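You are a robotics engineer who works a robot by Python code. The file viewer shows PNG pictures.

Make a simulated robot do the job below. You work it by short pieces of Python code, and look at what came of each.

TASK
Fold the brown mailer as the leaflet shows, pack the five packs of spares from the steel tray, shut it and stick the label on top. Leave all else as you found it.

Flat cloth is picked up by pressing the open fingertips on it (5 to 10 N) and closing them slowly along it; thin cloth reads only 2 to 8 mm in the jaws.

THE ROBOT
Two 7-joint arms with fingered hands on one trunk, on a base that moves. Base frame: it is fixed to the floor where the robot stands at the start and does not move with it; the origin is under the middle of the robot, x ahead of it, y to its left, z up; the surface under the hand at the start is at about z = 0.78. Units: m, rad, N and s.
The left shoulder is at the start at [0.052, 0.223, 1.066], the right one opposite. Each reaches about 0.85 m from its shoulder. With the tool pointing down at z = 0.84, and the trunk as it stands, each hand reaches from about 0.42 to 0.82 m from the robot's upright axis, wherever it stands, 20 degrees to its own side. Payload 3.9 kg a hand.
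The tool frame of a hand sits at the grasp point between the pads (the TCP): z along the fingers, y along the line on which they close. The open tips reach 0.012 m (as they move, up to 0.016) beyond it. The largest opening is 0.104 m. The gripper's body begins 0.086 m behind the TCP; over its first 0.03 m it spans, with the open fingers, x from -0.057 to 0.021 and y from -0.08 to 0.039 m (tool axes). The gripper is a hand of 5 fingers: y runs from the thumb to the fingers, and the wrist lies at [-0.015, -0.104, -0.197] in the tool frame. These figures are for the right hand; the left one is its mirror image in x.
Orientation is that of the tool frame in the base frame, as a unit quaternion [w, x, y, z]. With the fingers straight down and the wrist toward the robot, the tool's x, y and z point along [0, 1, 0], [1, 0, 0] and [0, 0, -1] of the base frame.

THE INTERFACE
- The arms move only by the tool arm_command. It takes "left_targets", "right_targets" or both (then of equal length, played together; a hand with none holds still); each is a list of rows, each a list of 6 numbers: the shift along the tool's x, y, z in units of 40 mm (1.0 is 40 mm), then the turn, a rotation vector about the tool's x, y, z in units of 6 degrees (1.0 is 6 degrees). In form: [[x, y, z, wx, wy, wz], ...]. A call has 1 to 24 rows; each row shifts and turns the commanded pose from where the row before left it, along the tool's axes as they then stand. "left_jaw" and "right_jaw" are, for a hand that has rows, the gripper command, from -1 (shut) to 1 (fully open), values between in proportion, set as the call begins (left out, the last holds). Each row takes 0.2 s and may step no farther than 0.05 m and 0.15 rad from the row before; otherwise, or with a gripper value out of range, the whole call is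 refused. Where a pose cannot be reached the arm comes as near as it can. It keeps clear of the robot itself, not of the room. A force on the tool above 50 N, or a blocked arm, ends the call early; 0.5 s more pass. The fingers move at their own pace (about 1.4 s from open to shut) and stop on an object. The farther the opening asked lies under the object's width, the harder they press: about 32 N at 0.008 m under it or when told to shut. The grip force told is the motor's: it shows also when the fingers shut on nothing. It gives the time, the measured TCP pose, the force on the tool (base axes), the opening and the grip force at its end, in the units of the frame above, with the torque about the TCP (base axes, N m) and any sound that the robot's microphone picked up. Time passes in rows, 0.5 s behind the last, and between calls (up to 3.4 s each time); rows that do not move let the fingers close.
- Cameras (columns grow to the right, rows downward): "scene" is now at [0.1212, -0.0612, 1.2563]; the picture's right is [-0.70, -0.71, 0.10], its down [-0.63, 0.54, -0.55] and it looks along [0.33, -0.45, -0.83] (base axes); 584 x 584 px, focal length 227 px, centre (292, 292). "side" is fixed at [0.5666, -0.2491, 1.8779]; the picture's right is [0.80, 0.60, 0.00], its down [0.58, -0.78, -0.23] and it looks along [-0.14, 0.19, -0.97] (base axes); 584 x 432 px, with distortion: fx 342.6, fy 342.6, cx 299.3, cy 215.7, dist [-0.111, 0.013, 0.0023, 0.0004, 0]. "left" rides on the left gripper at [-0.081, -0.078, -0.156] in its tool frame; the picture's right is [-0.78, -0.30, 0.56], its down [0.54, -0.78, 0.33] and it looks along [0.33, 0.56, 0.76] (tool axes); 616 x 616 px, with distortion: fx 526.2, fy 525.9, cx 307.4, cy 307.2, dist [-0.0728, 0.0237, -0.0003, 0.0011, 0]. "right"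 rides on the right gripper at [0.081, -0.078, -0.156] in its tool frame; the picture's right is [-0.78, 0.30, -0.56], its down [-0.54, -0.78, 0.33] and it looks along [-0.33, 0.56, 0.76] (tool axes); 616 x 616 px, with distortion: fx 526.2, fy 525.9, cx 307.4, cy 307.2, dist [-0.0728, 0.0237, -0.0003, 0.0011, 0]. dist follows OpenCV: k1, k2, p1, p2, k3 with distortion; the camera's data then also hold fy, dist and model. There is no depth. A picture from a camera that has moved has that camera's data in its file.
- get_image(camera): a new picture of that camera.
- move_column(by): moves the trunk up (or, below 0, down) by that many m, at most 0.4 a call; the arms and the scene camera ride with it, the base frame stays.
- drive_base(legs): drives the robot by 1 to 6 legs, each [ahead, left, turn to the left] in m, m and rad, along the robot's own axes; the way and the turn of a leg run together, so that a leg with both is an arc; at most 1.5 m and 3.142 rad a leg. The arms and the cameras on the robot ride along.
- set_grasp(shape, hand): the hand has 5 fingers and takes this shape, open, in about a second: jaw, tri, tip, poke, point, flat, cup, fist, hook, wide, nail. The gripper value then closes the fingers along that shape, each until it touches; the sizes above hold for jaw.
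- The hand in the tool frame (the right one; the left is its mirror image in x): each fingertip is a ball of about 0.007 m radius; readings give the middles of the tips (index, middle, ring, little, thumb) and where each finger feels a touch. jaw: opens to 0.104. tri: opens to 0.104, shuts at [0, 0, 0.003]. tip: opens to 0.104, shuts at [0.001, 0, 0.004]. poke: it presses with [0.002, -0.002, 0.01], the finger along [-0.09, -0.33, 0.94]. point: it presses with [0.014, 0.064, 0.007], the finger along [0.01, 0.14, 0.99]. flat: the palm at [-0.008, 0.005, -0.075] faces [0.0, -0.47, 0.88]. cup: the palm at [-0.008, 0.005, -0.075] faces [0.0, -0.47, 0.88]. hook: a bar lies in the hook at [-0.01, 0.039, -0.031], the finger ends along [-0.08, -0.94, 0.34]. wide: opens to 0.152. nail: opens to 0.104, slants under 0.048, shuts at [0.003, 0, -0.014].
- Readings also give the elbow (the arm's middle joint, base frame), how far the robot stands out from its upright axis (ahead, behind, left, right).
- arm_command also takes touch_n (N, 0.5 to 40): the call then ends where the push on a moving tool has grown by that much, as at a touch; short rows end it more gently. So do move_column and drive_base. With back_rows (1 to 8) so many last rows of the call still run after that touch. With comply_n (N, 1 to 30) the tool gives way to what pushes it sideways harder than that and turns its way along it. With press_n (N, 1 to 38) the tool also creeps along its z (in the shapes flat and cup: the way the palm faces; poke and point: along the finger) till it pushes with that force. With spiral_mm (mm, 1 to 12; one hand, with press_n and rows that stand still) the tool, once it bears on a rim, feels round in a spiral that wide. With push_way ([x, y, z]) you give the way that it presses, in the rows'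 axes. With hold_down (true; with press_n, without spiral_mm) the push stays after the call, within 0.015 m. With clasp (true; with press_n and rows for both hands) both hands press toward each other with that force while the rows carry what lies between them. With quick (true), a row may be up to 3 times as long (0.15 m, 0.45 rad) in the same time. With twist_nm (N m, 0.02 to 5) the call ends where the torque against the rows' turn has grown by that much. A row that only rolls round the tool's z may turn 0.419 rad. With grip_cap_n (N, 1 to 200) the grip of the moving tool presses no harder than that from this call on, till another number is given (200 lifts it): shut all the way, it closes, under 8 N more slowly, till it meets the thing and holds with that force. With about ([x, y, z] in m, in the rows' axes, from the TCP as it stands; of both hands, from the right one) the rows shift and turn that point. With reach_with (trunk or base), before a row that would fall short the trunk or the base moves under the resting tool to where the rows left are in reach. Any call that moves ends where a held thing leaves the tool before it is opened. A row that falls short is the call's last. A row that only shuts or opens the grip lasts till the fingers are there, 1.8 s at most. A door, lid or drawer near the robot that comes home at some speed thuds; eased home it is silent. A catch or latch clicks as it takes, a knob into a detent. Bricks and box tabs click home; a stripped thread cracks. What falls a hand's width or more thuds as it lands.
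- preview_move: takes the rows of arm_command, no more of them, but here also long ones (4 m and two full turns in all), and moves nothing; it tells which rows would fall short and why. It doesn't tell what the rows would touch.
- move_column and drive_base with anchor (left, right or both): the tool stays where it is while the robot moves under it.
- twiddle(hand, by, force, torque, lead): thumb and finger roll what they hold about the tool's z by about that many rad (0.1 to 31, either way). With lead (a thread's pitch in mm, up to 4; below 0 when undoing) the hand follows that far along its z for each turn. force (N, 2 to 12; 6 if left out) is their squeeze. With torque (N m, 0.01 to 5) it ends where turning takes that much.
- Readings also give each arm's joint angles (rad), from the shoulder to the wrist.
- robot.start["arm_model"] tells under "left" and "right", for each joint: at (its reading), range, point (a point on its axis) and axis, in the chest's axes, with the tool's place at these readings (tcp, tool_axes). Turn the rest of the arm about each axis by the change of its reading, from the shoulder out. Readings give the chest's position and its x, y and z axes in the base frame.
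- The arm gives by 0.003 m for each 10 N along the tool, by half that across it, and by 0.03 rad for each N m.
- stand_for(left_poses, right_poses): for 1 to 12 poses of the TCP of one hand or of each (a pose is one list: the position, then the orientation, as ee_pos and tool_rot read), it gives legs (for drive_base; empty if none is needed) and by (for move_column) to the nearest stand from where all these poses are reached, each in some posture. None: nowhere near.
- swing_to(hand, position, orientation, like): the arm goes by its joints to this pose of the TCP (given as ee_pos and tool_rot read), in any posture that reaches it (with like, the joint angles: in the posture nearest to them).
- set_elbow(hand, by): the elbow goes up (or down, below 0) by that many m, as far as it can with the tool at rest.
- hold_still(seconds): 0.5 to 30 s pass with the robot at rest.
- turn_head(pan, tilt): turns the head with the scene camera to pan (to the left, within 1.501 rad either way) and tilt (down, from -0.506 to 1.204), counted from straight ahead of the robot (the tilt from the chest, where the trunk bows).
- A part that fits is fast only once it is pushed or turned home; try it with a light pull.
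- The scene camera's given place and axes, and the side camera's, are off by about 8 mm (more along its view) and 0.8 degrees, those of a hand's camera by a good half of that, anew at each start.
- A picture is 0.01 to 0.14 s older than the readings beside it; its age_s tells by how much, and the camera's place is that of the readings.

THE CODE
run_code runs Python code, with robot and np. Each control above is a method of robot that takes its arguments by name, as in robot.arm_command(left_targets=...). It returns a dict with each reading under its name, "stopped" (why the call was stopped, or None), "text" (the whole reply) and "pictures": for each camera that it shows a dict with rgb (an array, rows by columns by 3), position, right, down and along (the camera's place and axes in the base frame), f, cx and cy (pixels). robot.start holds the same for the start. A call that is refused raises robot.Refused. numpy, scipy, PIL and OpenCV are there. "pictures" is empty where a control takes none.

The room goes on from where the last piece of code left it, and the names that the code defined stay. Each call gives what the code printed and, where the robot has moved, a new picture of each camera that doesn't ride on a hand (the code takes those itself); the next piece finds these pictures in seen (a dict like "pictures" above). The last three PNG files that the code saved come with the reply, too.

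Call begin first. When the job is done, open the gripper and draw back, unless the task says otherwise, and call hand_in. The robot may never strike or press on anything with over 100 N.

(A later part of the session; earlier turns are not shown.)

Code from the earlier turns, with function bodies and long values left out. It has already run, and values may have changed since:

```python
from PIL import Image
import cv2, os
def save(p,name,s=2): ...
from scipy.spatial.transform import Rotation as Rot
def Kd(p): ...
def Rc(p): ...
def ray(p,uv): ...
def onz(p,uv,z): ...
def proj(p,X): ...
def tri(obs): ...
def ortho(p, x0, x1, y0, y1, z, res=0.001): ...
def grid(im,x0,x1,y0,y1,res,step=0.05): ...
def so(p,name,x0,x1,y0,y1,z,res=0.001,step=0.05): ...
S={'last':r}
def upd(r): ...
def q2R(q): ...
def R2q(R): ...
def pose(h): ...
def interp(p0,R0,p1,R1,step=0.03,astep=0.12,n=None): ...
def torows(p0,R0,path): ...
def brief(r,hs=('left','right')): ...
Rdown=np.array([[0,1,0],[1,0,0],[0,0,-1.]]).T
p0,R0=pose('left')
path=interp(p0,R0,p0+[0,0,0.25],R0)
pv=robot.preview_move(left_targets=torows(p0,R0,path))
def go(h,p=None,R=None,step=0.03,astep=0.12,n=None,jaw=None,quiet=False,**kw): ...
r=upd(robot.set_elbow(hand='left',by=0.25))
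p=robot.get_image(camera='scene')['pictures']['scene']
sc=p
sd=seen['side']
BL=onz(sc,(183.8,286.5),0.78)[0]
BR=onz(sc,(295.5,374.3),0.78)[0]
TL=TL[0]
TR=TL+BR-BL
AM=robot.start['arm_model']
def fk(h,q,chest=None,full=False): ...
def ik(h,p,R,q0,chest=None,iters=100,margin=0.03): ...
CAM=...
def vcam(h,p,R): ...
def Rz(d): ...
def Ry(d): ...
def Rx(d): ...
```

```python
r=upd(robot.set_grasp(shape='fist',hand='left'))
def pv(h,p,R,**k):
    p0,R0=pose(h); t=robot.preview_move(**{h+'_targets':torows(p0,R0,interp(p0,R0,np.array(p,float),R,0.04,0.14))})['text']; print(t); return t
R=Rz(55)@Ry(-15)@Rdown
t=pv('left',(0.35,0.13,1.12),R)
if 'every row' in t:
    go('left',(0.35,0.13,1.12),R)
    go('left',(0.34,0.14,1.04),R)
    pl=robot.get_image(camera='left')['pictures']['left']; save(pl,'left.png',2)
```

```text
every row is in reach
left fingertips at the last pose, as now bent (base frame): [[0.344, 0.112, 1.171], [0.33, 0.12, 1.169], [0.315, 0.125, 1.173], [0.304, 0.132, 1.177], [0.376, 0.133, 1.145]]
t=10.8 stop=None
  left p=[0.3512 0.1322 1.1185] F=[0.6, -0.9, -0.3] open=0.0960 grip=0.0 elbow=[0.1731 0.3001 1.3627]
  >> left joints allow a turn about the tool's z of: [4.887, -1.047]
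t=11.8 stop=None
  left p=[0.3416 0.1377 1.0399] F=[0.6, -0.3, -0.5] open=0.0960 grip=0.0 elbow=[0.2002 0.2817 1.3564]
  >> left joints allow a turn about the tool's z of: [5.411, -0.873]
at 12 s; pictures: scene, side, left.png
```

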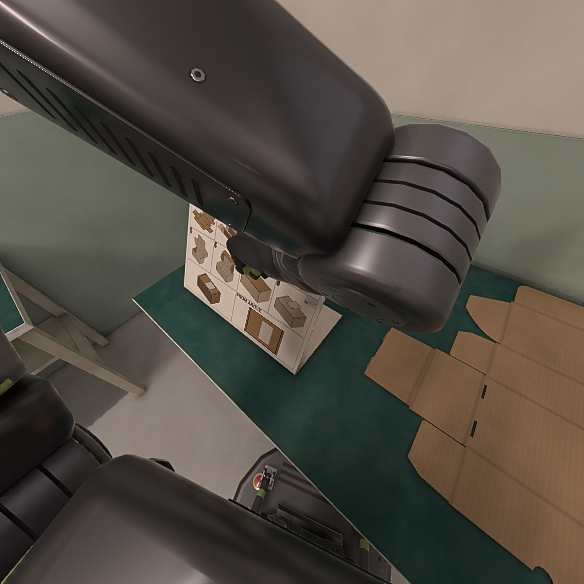

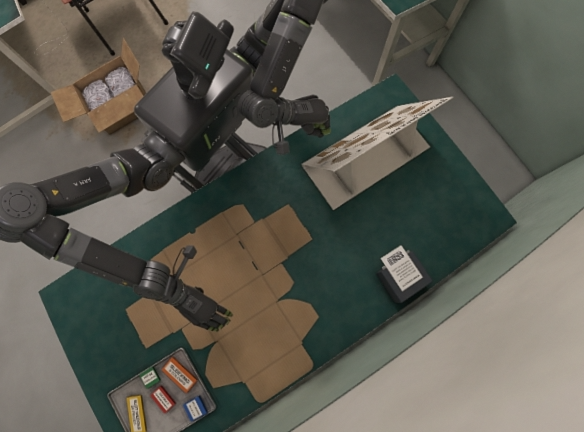

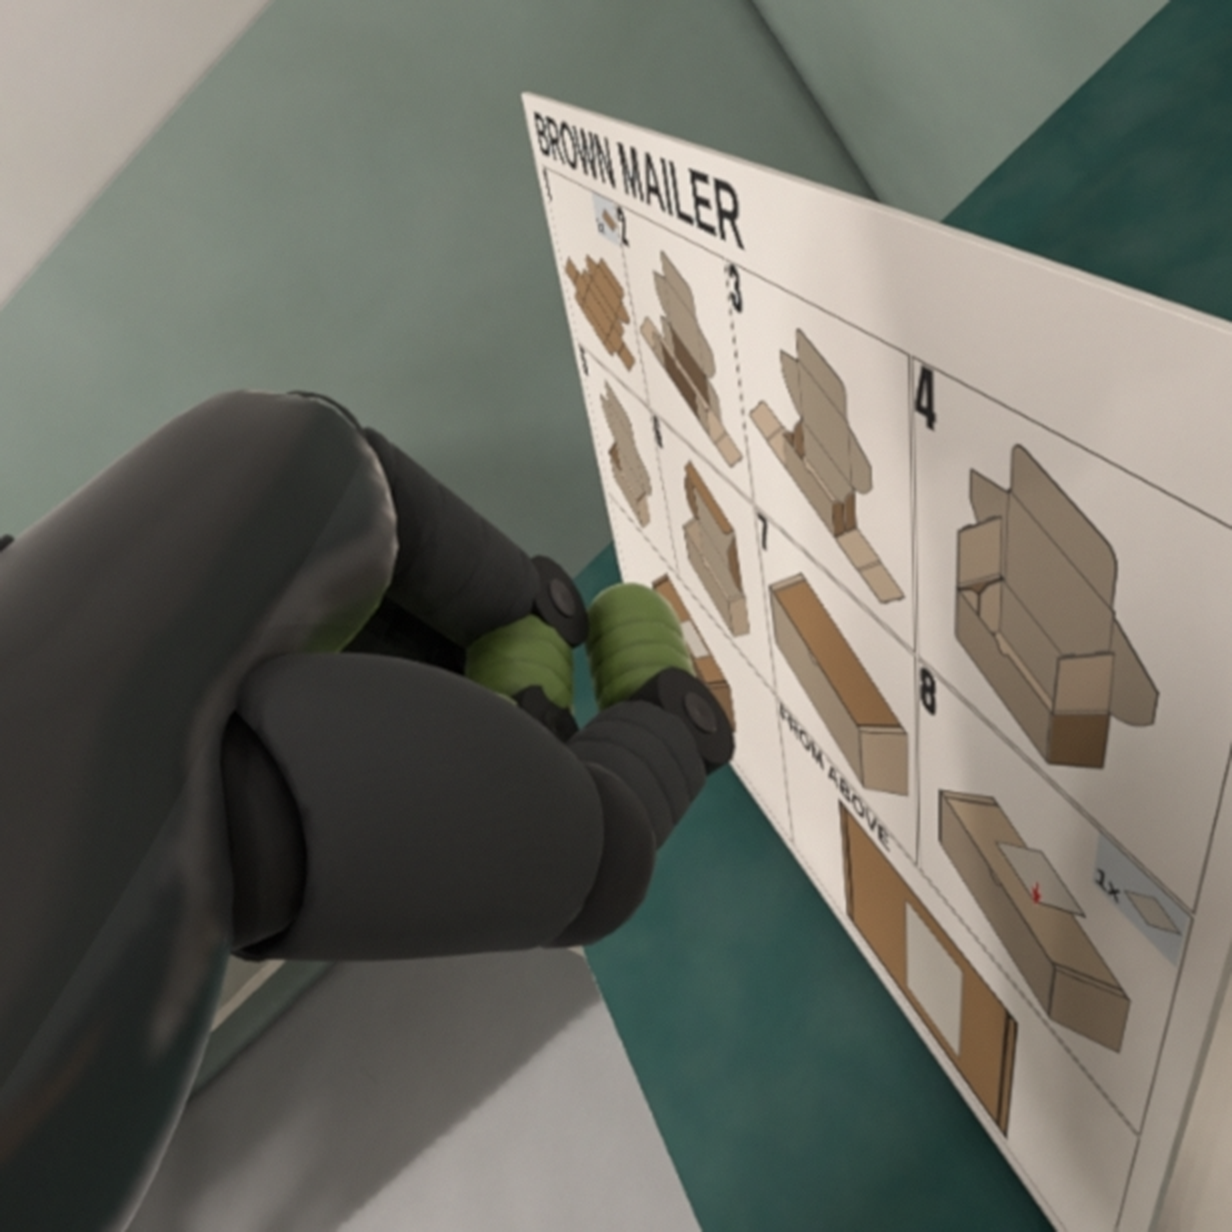

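```python
def rect(p,O,U,V,w,h):
    a,b=np.meshgrid(np.linspace(-.03,1.03,w),np.linspace(-.03,1.03,h))
    P=O+a.reshape(-1,1)*U+b.reshape(-1,1)*V
    uv=proj(p,P).reshape(h,w,2).astype(np.float32)
    return cv2.remap(np.asarray(p['rgb']),uv[...,0],uv[...,1],cv2.INTER_CUBIC)
Image.fromarray(rect(pl,TL,TR-TL,BL-TL,1400,1000)).save('leaf1.png')
for yaw,pit,pos in [(20,-20,(0.36,0.38,1.04)),(30,-25,(0.36,0.40,1.02)),(10,-25,(0.36,0.45,1.02)),(30,-25,(0.33,0.33,1.02))]:
    R=Rz(yaw)@Ry(pit)@Rdown
    print(yaw,pit,proj(vcam('left',np.array(pos),R),[TL,TR,BR,BL]).round().tolist(), ik('left',np.array(pos),R,S['last']['left_joint angles']))
    pv('left',pos,R)
```

```text
20 -20 [[290.0, 158.0], [8339.0, -3522.0], [3987.0, 1806.0], [415.0, 498.0]] (array([ 2.9371,  1.6913, -2.0607,  2.4833,  1.1935, -1.6712,  1.0127]), np.float64(0.015502083309312983))
left hand would fall short: row 3, 4, 5, 6, 7 (row 3: joint 4 at its end (1 is at the shoulder); short by 0.019 m and 0.052 rad; the last pose is in reach with the trunk moved by -0.05 m; with reach_with the robot looks for a place from which the rows are in reach)
left fingertips at the last pose, as now bent (base frame): [[0.337, 0.368, 1.094], [0.33, 0.382, 1.092], [0.321, 0.395, 1.097], [0.315, 0.406, 1.101], [0.375, 0.366, 1.066]]
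30 -25 [[359.0, 111.0], [318158487.0, -130163327.0], [138461.0, 72556.0], [455.0, 495.0]] (array([ 2.9371,  1.6904, -2.1827,  2.4833,  0.989 , -1.7112,  1.1271]), np.float64(0.03646800648776324))
left hand would fall short: row 3, 4, 5, 6, 7 (row 3: joint 4 at its end (1 is at the shoulder); short by 0.025 m and 0.052 rad; the last pose is in reach with the trunk moved by -0.1 m; with reach_with the robot looks for a place from which the rows are in reach)
left fingertips at the last pose, as now bent (base frame): [[0.336, 0.382, 1.072], [0.327, 0.395, 1.07], [0.315, 0.406, 1.074], [0.308, 0.415, 1.078], [0.375, 0.388, 1.047]]
10 -25 [[320.0, 143.0], [16291.0, -10321.0], [26807.0, 5051.0], [481.0, 522.0]] (array([ 2.9362,  2.1087, -1.9732,  2.4145,  1.1659, -1.4944,  0.4349]), np.float64(0.0001437321225193354))
left hand would fall short: row 3, 4, 5, 6, 7, 8 (row 3: joint 4 at its end (1 is at the shoulder); short by 0.039 m and 0.105 rad; another posture of the arm reaches the last pose; with reach_with the robot looks for a place from which the rows are in reach)
left fingertips at the last pose, as now bent (base frame): [[0.331, 0.441, 1.071], [0.327, 0.456, 1.07], [0.319, 0.47, 1.074], [0.315, 0.482, 1.077], [0.37, 0.433, 1.047]]
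30 -25 [[304.0, 129.0], [5037.0, -2168.0], [2712.0, 1641.0], [393.0, 459.0]] (array([ 2.9371,  1.2924, -2.1567,  2.4833,  1.2756, -1.76  ,  1.5004]), np.float64(0.0751875989631426))
left hand would fall short: row 2, 3, 4, 5 (row 2: joint 4 at its end (1 is at the shoulder); short by 0.008 m and 0.017 rad; the last pose is in reach with the trunk moved by -0.15 m; with reach_with the robot looks for a place from which the rows are in reach)
left fingertips at the last pose, as now bent (base frame): [[0.306, 0.312, 1.072], [0.297, 0.325, 1.07], [0.285, 0.336, 1.074], [0.277, 0.345, 1.078], [0.345, 0.318, 1.047]]
at 12 s; pictures: scene, side, leaf1.png
```

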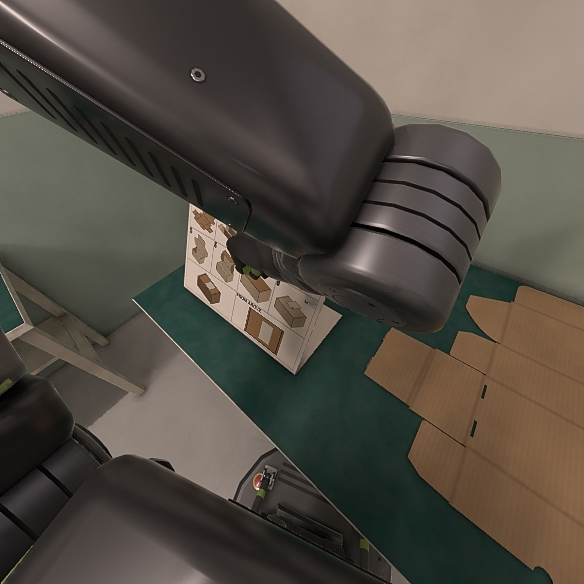

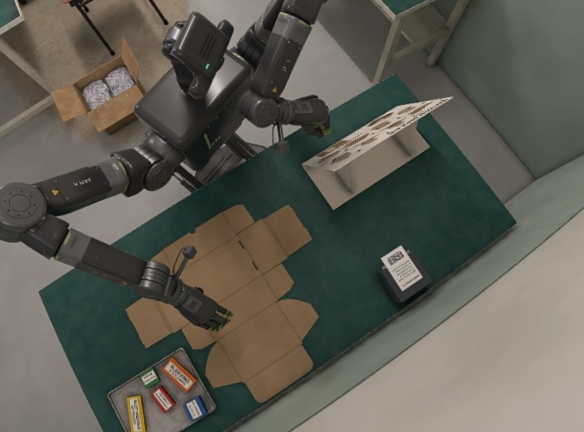

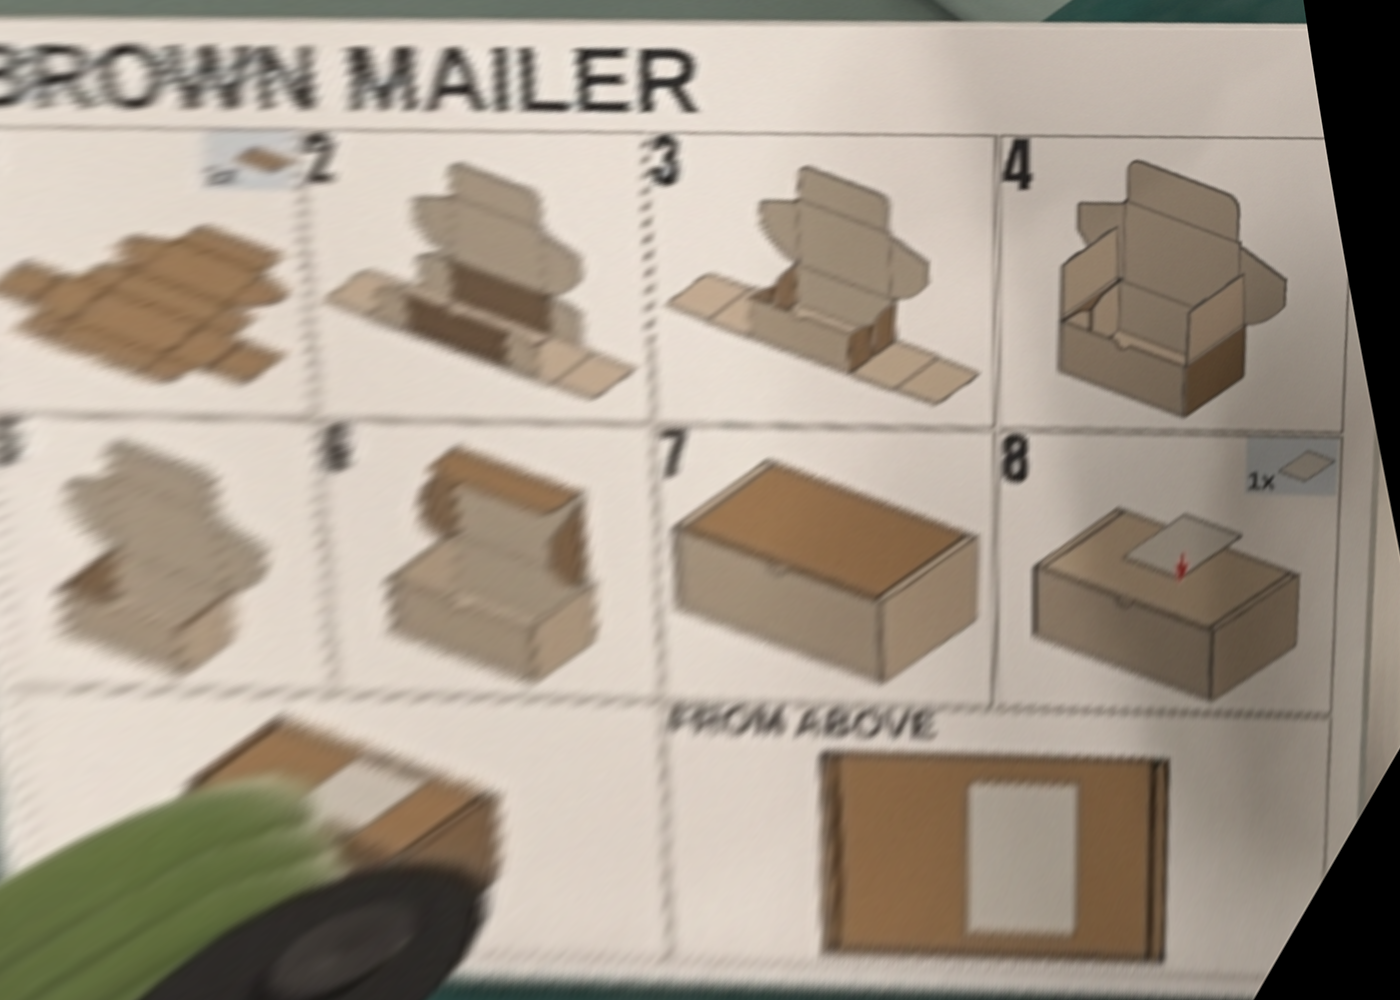

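```python
sd=seen['side']
so(sd,'o_floor.png',-1.2,0.5,-1.0,1.0,0.0,0.002,0.1)
print(onz(sd,[(52,92),(110,133),(140,80),(124,38)],0.2))
print(onz(sd,[(110,133),(140,115)],0.0))
r=upd(robot.turn_head(pan=-1.5,tilt=0.9))
go('left',(0.42,0.08,1.15),Rdown)
p=robot.get_image(camera='scene')['pictures']['scene']
```

```text
[[-1.3369 -0.1973  0.2   ]
 [-0.8119 -0.1745  0.2   ]
 [-0.9132  0.1758  0.2   ]
 [-1.2304  0.3392  0.2   ]]
[[-0.9763 -0.1656  0.    ]
 [-0.9014  0.0393 -0.    ]]
t=16.4 stop=None
  left p=[0.4204 0.0817 1.1507] F=[0.2, -0.1, -0.8] open=0.0960 grip=0.0 elbow=[0.2315 0.3854 1.2881]
  >> left joints allow a turn about the tool's z of: [2.618, -1.92]
at 16 s; pictures: scene, side, o_floor.png
```

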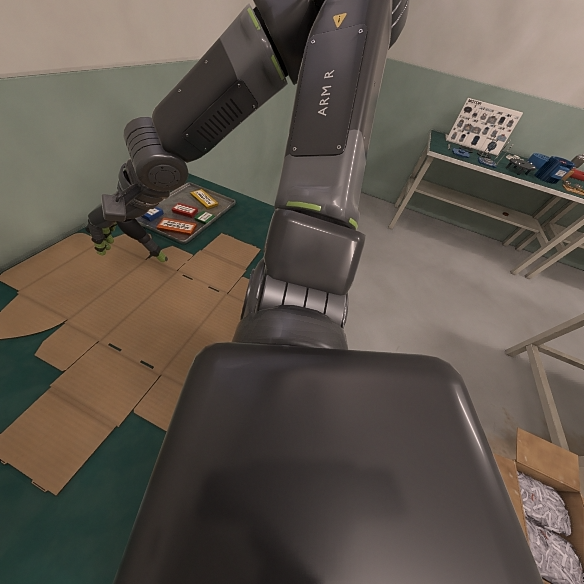

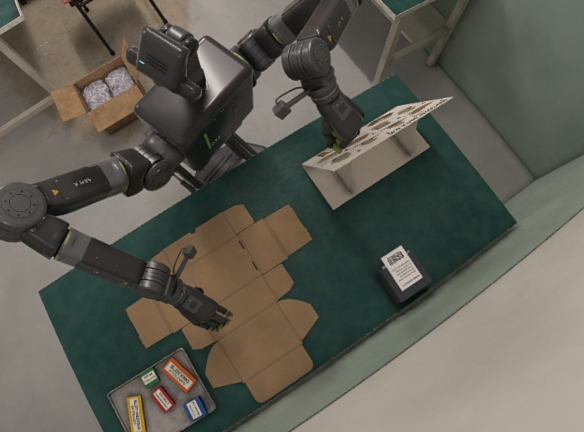

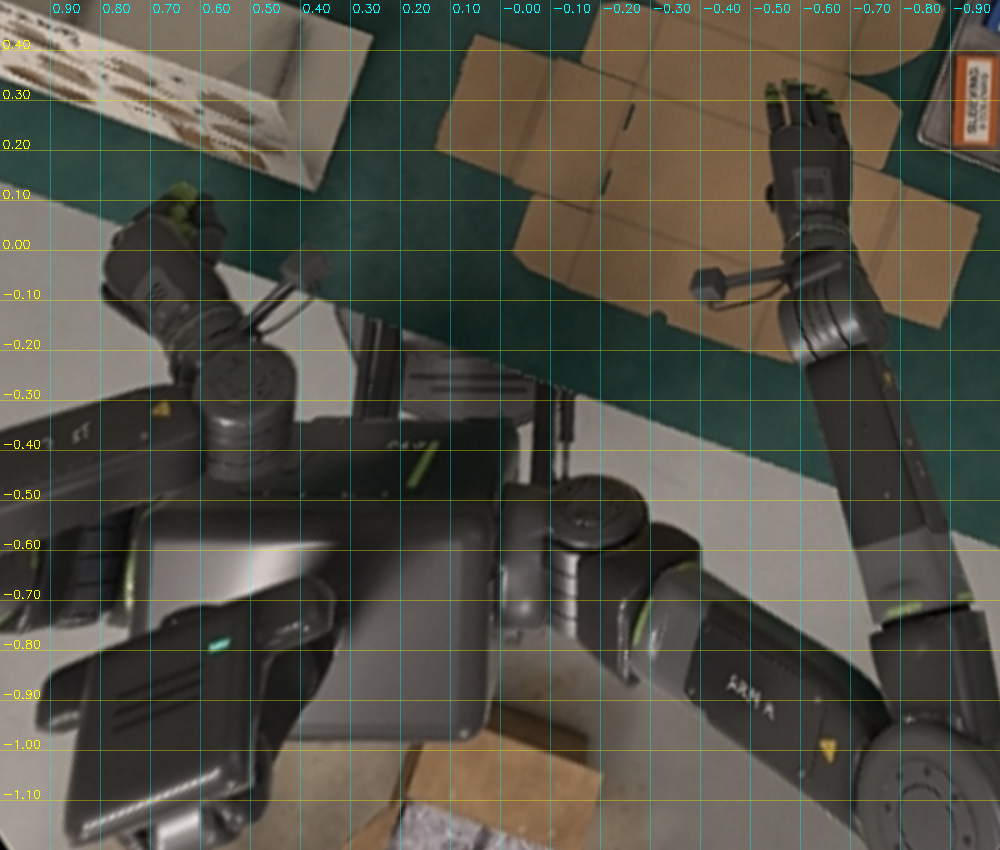

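```python
p0,R0=pose('right'); go('right',p0+[0.08,0,0.15])
r=upd(robot.drive_base(legs=[[-0.2,0,0]])); brief(r); print(r['robot x, y, heading'])
r=upd(robot.turn_head(pan=0.1,tilt=0.7))
R=Rz(25)@Ry(-30)@Rdown
print(proj(vcam('left',np.array((0.34,0.40,1.0)),R),[TL,TR,BR,BL]).round().tolist())
t=pv('left',(0.34,0.40,1.0),R)
```

```text
t=18.5 stop=None
  right p=[ 0.4551 -0.4061  1.0594] F=[0.1, 0.7, -0.1] open=0.1035 grip=0.1 elbow=[ 0.0506 -0.4648  1.2821]
  >> right joints allow a turn about the tool's z of: [2.269, -2.269]
t=20.8 stop=None
  left p=[0.2216 0.0807 1.1496] F=[0.8, -0.8, -0.4] open=0.0960 grip=0.0 elbow=[0.0305 0.3831 1.2934]
  right p=[ 0.2541 -0.4061  1.058 ] F=[1.1, -1.5, -0.1] open=0.1035 grip=0.1 elbow=[-0.1489 -0.4703  1.2834]
[-0.2024, 0.0012, -0.008]
[[343.0, 116.0], [413372.0, -254319.0], [218841.0, 85049.0], [449.0, 496.0]]
every row is in reach
left fingertips at the last pose, as now bent (base frame): [[0.311, 0.38, 1.048], [0.303, 0.394, 1.046], [0.292, 0.406, 1.05], [0.285, 0.416, 1.054], [0.352, 0.384, 1.027]]
at 23 s; pictures: scene, side
```

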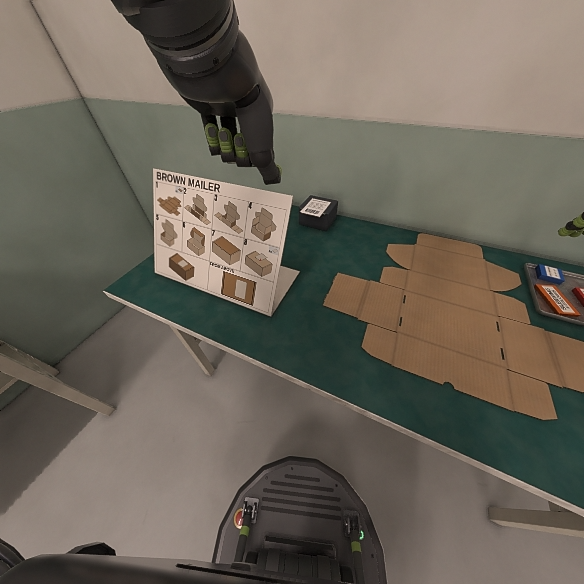

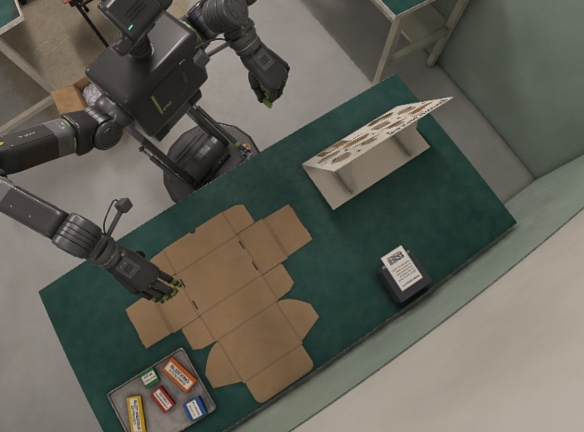

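```python
scA=seen['scene']; sdA=seen['side']
R=Rz(10)@Ry(-40)@Rdown
pos=np.array((0.31,0.44,0.99))
print(proj(vcam('left',pos,R),[TL,TR,BR,BL]).round().tolist())
t=pv('left',pos,R)
if 'every row' in t:
    go('left',pos,R)
    pl=robot.get_image(camera='left')['pictures']['left']; save(pl,'left.png',1.5)
    Image.fromarray(rect(pl,TL+(TL-TR)*0.05,(TR-TL)*0.7,BL-TL,1200,1100)).save('leaf1.png')
```

```text
[[349.0, 167.0], [2894.0, -1787.0], [86286.0, 9610.0], [481.0, 530.0]]
every row is in reach
left fingertips at the last pose, as now bent (base frame): [[0.269, 0.427, 1.032], [0.266, 0.443, 1.03], [0.257, 0.456, 1.032], [0.252, 0.468, 1.035], [0.313, 0.421, 1.017]]
t=26.9 stop=None
  left p=[0.307  0.4401 0.9911] F=[-0.2, -0.3, 0.2] open=0.0960 grip=0.1 elbow=[-0.1706  0.552   1.0338]
  >> left joints allow a turn about the tool's z of: [0.349, -1.92]
at 27 s; pictures: scene, side, left.png, leaf1.png
```

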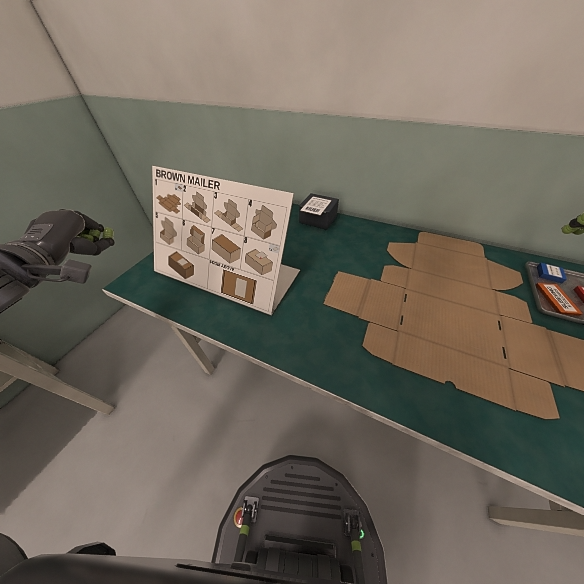

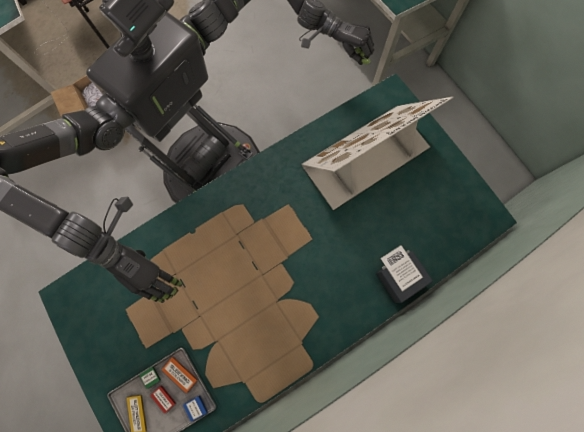

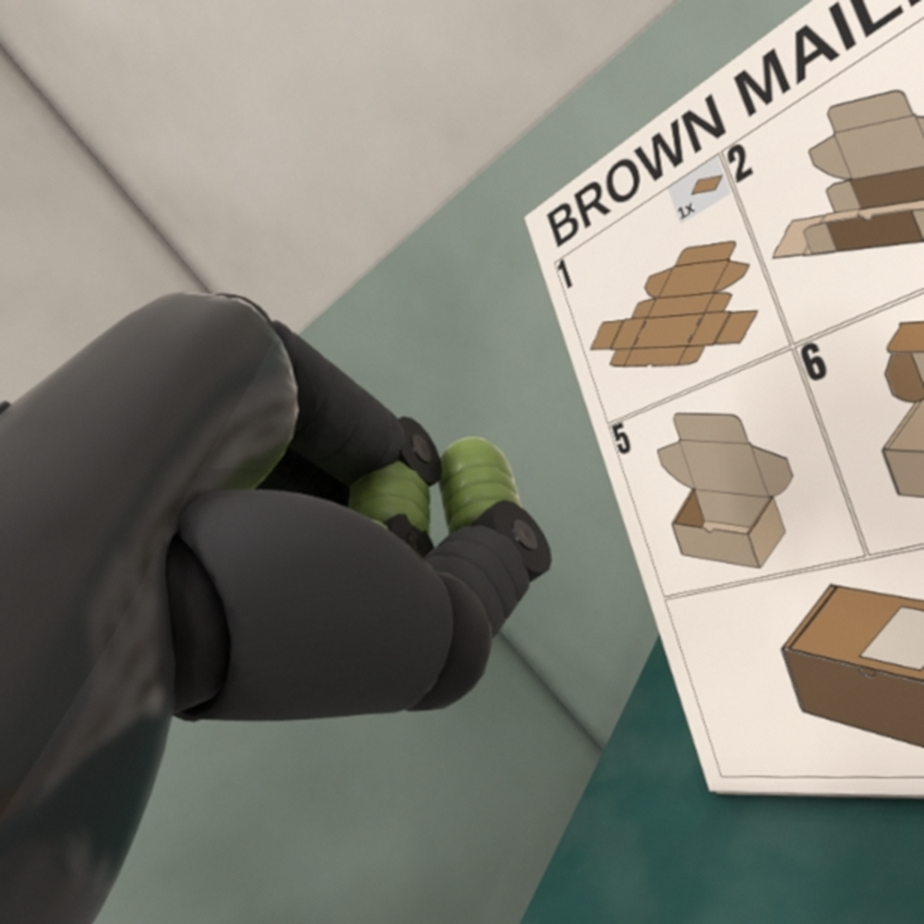

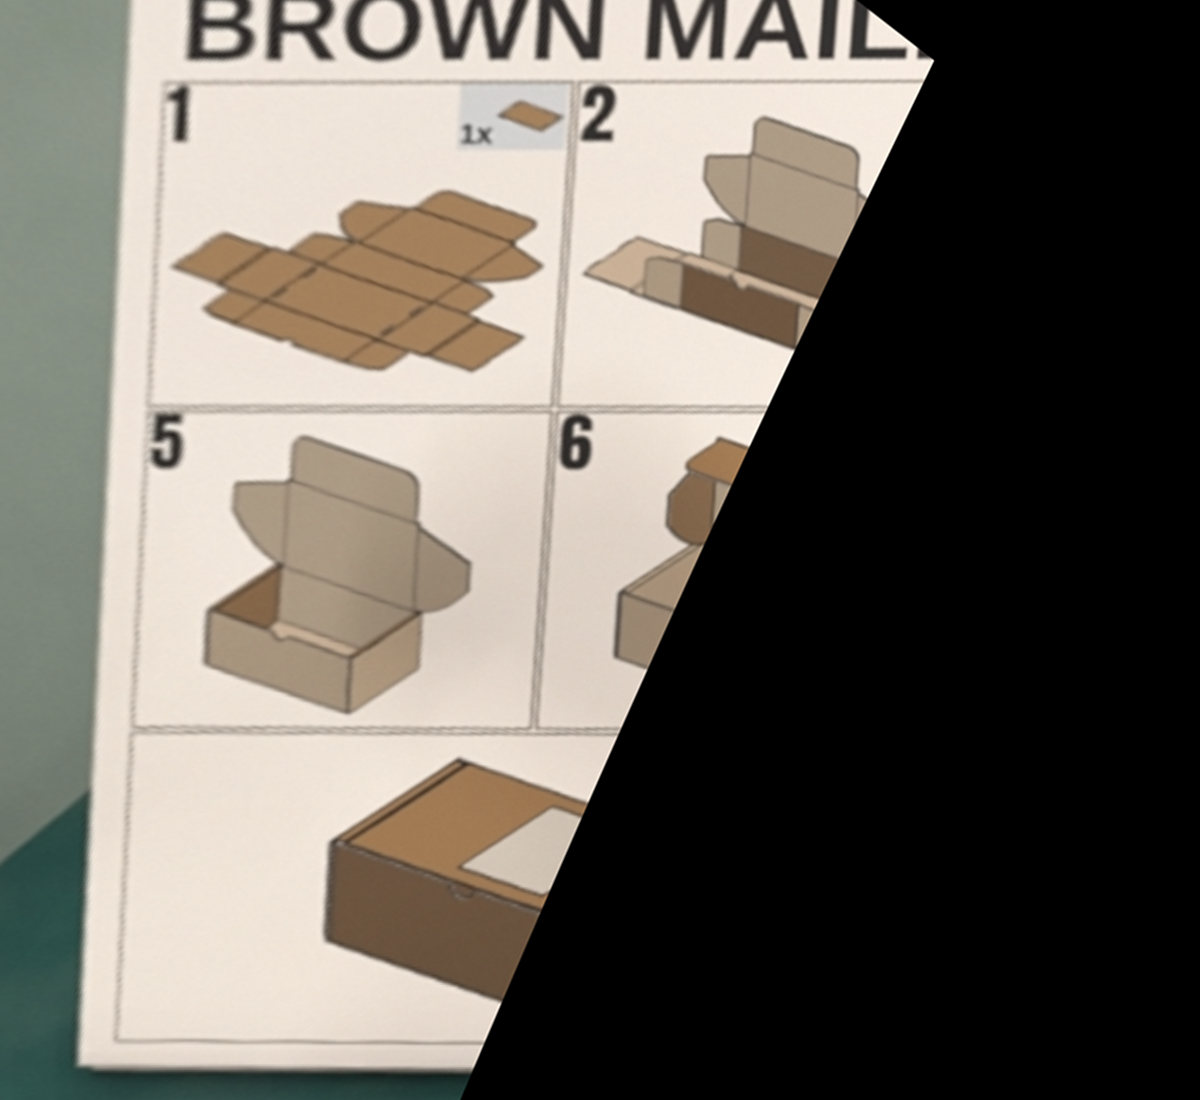

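```python
go('left',(0.28,0.28,1.08),Rdown)
def drive_to(x,y,th,**kw):
    x0,y0,t0=S['last']['robot x, y, heading']
    d=np.array([x-x0,y-y0]); c,s=np.cos(t0),np.sin(t0)
    legs=[[float(c*d[0]+s*d[1]),float(-s*d[0]+c*d[1]),0.0]]
    if abs(th-t0)>0.02: legs.append([0.,0.,float(th-t0)])
    r=upd(robot.drive_base(legs=legs,**kw)); print(r['robot x, y, heading'],r['stopped']); return r
r=drive_to(-0.225,-0.17,np.radians(-19)); brief(r)
r=upd(robot.turn_head(pan=0.0,tilt=0.75))
r=upd(robot.set_grasp(shape='jaw',hand='left'))
```

```text
t=28.9 stop=None
  left p=[0.2804 0.2775 1.0795] F=[0.3, 0.2, 0.8] open=0.0960 grip=0.0 elbow=[-0.024   0.5008  1.1884]
  >> left joints allow a turn about the tool's z of: [2.269, -2.269]
[-0.2197, -0.1745, -0.329] None
t=31.3 stop=None
  left p=[ 0.3218 -0.0646  1.081 ] F=[-0.3, 0.0, -0.2] open=0.0960 grip=0.0 elbow=[0.1034 0.2429 1.188 ]
  right p=[ 0.0776 -0.7026  1.0584] F=[0.2, 0.0, -0.9] open=0.1035 grip=0.1 elbow=[-0.3249 -0.6327  1.2778]
at 34 s; pictures: scene, side
```

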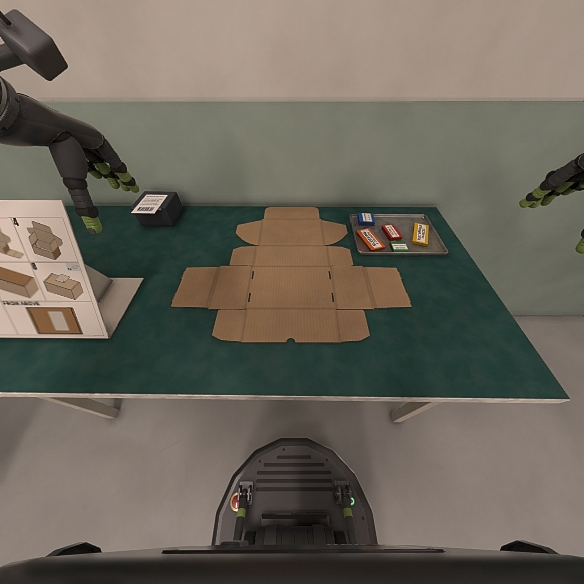

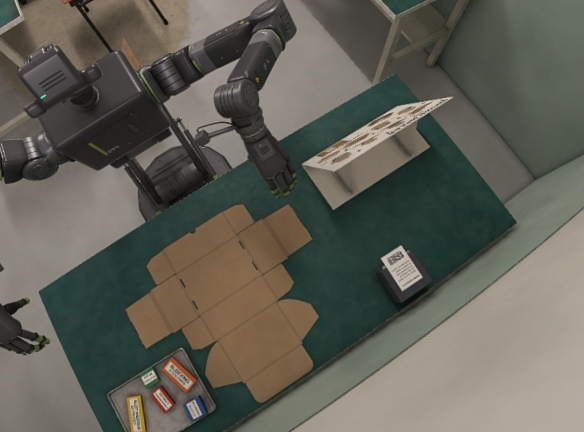

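```python
WO=np.array([0.305,-0.35,0.78]); WR=Rz(-19)
def toW(p): return (np.array(p,float)-WO)@WR
def fromW(p): return np.array(p,float)@WR.T+WO
def camW(p):
    q=dict(p); q['position']=toW(p['position'])
    for k in ('right','down','along'): q[k]=np.array(p[k])@WR
    return q
def pose(h):
    r=S['last']; return toW(r[h+'_ee_pos']),WR.T@q2R(r[h+'_tool_rot'])
def chestW():
    r=S['last']; return toW(r['chest position']),WR.T@np.array(r['chest axes']).T
def snap(c): return camW(robot.get_image(camera=c)['pictures'][c])
def tips(h):
    p,R=pose(h); return np.array(S['last'][h+'_fingertips'])@R.T+p
def force(h): return np.array(S['last'][h+'_contact_force'])@WR
def brief(r,hs=('left','right')):
    s='t=%.1f stop=%s'%(r['time'],r['stopped'])
    for h in hs:
        s+='\n  %s p=%s F=%s open=%.4f grip=%.1f elbow=%s'%(h,toW(r[h+'_ee_pos']),(np.array(r[h+'_contact_force'])@WR).round(1),r[h+'_opening'],r[h+'_finger_force'],toW(r[h+'_elbow']).round(2))
    known=('time','left_','right_','trunk','robot x','stands out','chest','head pan','left joints allow','right joints allow')
    for l in r['text'].split('\n'):
        if not l.startswith(known) or 'touch' in l or 'mean' in l: s+='\n  >> '+l
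    print(s)
def go2(pl=None,Rl=None,pr=None,Rr=None,step=0.03,astep=0.12,n=None,quiet=False,**kw):
    a,A=pose('left'); b,B=pose('right')
    pl=a if pl is None else np.array(pl,float); pr=b if pr is None else np.array(pr,float)
    Rl=A if Rl is None else Rl; Rr=B if Rr is None else Rr
    if n is None: n=max(len(interp(a,A,pl,Rl,step,astep)),len(interp(b,B,pr,Rr,step,astep)))
    L=torows(a,A,interp(a,A,pl,Rl,n=n)); Rr_=torows(b,B,interp(b,B,pr,Rr,n=n))
    for i in range(0,n,24):
        r=upd(robot.arm_command(left_targets=L[i:i+24],right_targets=Rr_[i:i+24],**kw))
        if r['stopped']: break
    if not quiet: brief(r)
    return r
print(chestW())
go2((-0.02,0.22,0.17),Rz(-45)@Rdown,(-0.02,-0.22,0.17),Rz(45)@Rdown)
PL=snap('left');PR=snap('right')
so(PL,'oL.png',-0.25,0.45,-0.35,0.4,0,0.0007);so(PR,'oR.png',-0.25,0.45,-0.4,0.35,0,0.0007)
so(camW(seen['side']),'oS.png',-0.4,0.5,-0.6,0.6,0,0.001)
```

```text
(array([-0.5413, -0.0051,  0.2883]), array([[ 0.9884, -0.0017,  0.1516],
       [ 0.0017,  1.    ,  0.0001],
       [-0.1516,  0.0002,  0.9884]]))
t=38.6 stop=None
  left p=[-0.0208  0.2216  0.1693] F=[ 0.  -0.7 -0.2] open=0.0978 grip=0.0 elbow=[-0.33  0.49  0.36]
  right p=[-0.0218 -0.2197  0.1688] F=[ 0.3 -0.3  0. ] open=0.1035 grip=0.1 elbow=[-0.34 -0.46  0.45]
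at 40 s; pictures: scene, side, oL.png, oR.png, oS.png
```

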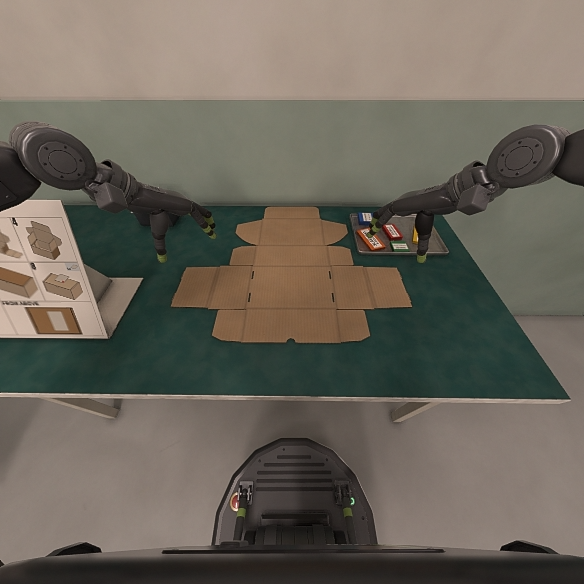

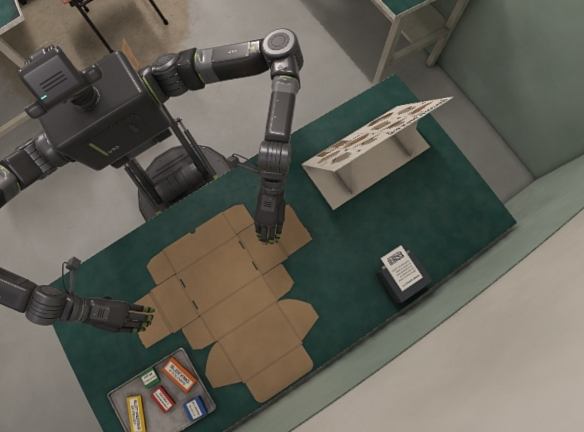

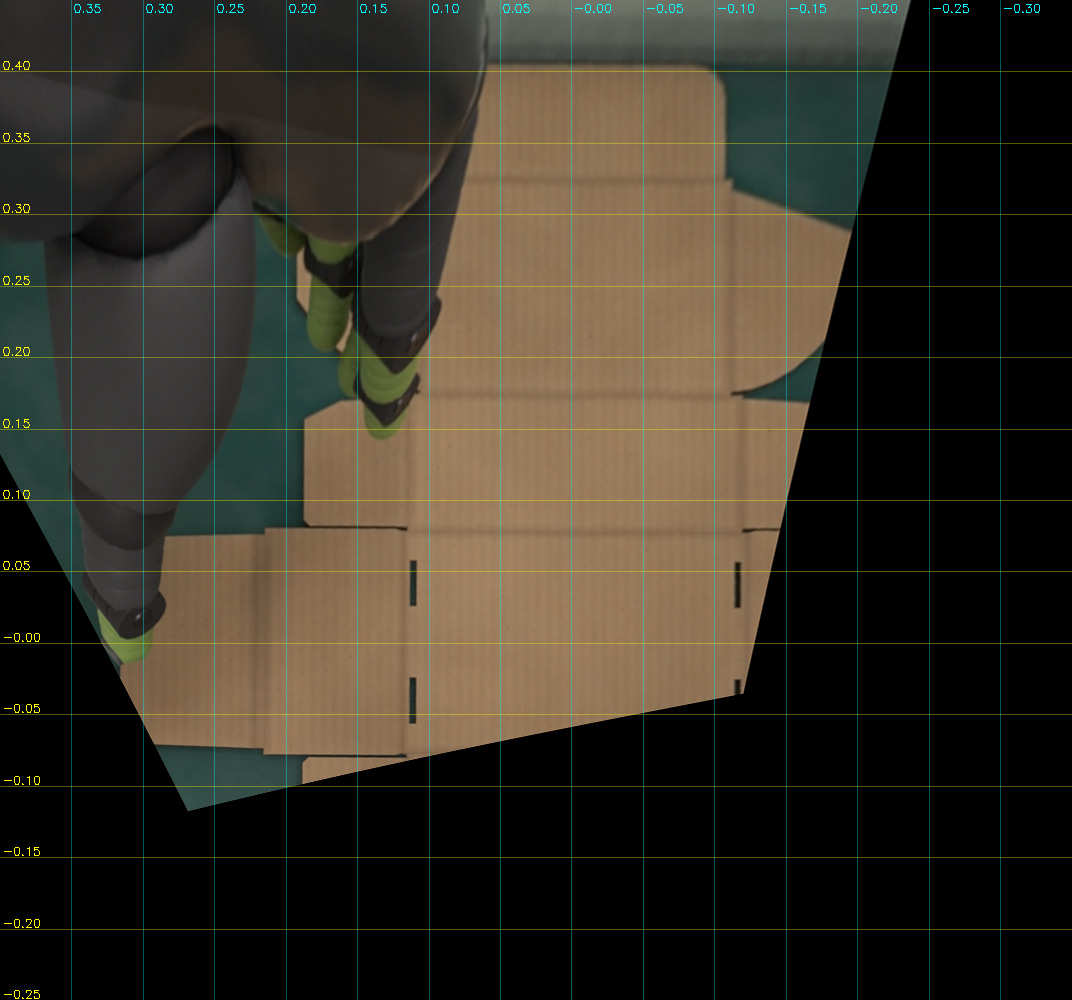

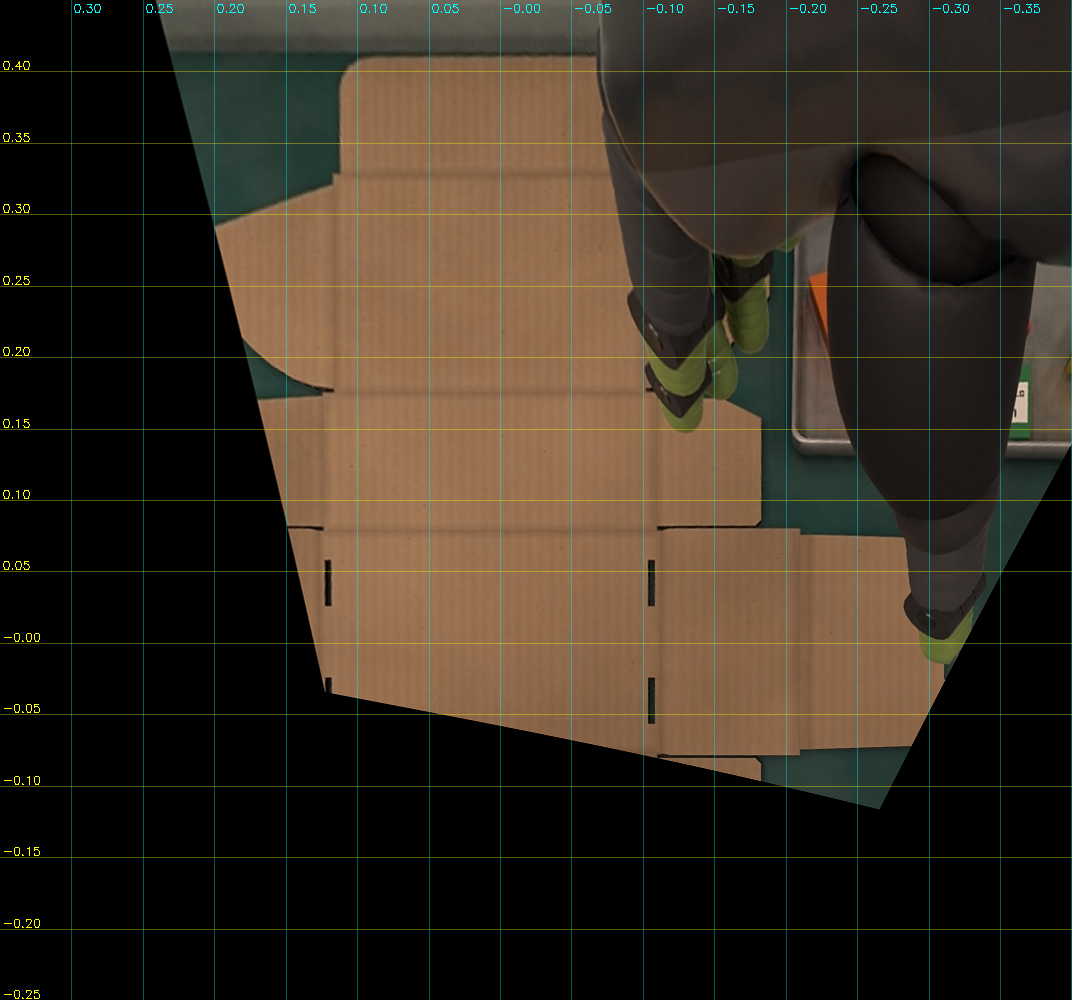

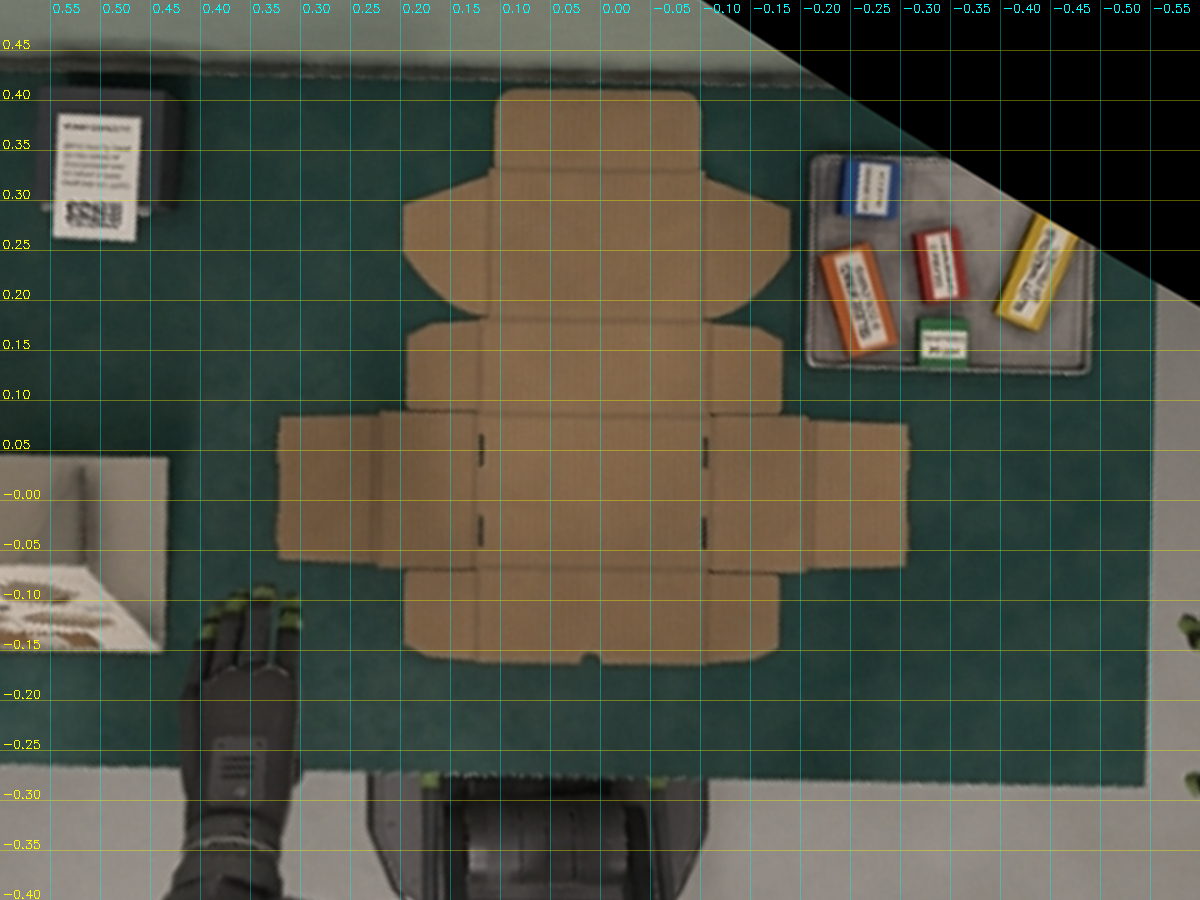

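```python
def jaw(h,v,n=1,**kw):
    return upd(robot.arm_command(**{h+'_targets':[[0]*6]*n,h+'_jaw':float(v)},**kw))
SH={}
ims=[]
go2((0.0,0.13,0.15),Rz(-45)@Rdown,(0.03,-0.05,0.15),Rdown,quiet=True)
for sh in ['nail','tip','poke','point','flat','hook']:
    r=upd(robot.set_grasp(shape=sh,hand='right')); print(sh,r['right_opening'],r['right_fingertips']); SH[sh,1]=r['right_fingertips']
    ims.append(snap('left')['rgb'])
    if sh in('nail','tip'):
        for v in (0,-0.5,-1):
            r=jaw('right',v); print('   ',v,r['right_opening'],r['right_fingertips']); SH[sh,v]=r['right_fingertips']
            if sh=='nail' and v!=-0.5: ims.append(snap('left')['rgb'])
Image.fromarray(np.vstack([np.hstack(ims[0:2]),np.hstack(ims[2:4])])).save('a.png')
Image.fromarray(np.vstack([np.hstack(ims[4:6]),np.hstack(ims[6:8])])).save('b.png')
```

```text
nail 0.0975 [[0.0, 0.0582, 0.0014], [-0.0091, -0.0036, -0.0449], [-0.0253, -0.007, -0.0538], [-0.0356, -0.0098, -0.0549], [0.0008, -0.0595, 0.001]]
    0 0.0523 [[-0.0002, 0.0334, -0.0114], [-0.0092, -0.0043, -0.0465], [-0.0253, -0.0073, -0.0556], [-0.0375, -0.0088, -0.0627], [0.0001, -0.0339, -0.0123]]
    -0.5 0.026 [[0.0021, 0.0198, -0.014], [-0.0092, -0.0043, -0.0465], [-0.025, -0.0066, -0.0552], [-0.0365, -0.0076, -0.0624], [0.0017, -0.0201, -0.0157]]
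    -1 0.0002 [[0.0044, 0.0052, -0.0127], [-0.0092, -0.0043, -0.0465], [-0.025, -0.0066, -0.0552], [-0.0365, -0.0076, -0.0624], [0.0017, -0.0072, -0.0149]]
tip 0.0944 [[-0.0004, 0.0552, 0.0028], [-0.009, -0.0043, -0.0478], [-0.0251, -0.0067, -0.0593], [-0.0362, -0.0084, -0.0648], [-0.0001, -0.0558, 0.0032]]
    0 0.0502 [[0.0001, 0.0328, 0.003], [-0.0087, -0.0043, -0.0472], [-0.0244, -0.0067, -0.0559], [-0.0363, -0.0085, -0.0618], [0.0007, -0.0338, 0.0034]]
    -0.5 0.0257 [[0.0005, 0.0193, 0.0035], [-0.0087, -0.0043, -0.0472], [-0.0244, -0.0067, -0.0559], [-0.0363, -0.0085, -0.0618], [-0.0001, -0.02, 0.0031]]
    -1 0.0003 [[0.0017, 0.0032, 0.0047], [-0.0095, -0.0039, -0.05], [-0.0246, -0.006, -0.0582], [-0.0358, -0.0078, -0.0644], [-0.0009, -0.0063, 0.0031]]
poke 0.0003 [[0.0003, 0.0073, 0.005], [-0.0091, -0.0028, -0.0404], [-0.0255, -0.0076, -0.0506], [-0.0389, -0.008, -0.0567], [0.0102, 0.0011, -0.0388]]
point 0.0003 [[0.0139, 0.0684, -0.0029], [-0.0096, -0.007, -0.0519], [-0.0254, -0.0117, -0.0566], [-0.0366, -0.0096, -0.0617], [0.0175, 0.0345, -0.0281]]
flat 0.0959 [[0.0118, 0.0947, -0.0226], [-0.0114, 0.0987, -0.0117], [-0.0318, 0.0918, -0.0187], [-0.0548, 0.0648, -0.0276], [0.0417, 0.0567, -0.0475]]
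hook 0.0398 [[0.008, 0.0341, -0.0162], [-0.0101, 0.0417, -0.0082], [-0.0286, 0.036, -0.0123], [-0.0483, 0.0261, -0.0287], [0.0491, 0.0483, -0.0417]]
at 70 s; pictures: scene, side, a.png, b.png
```

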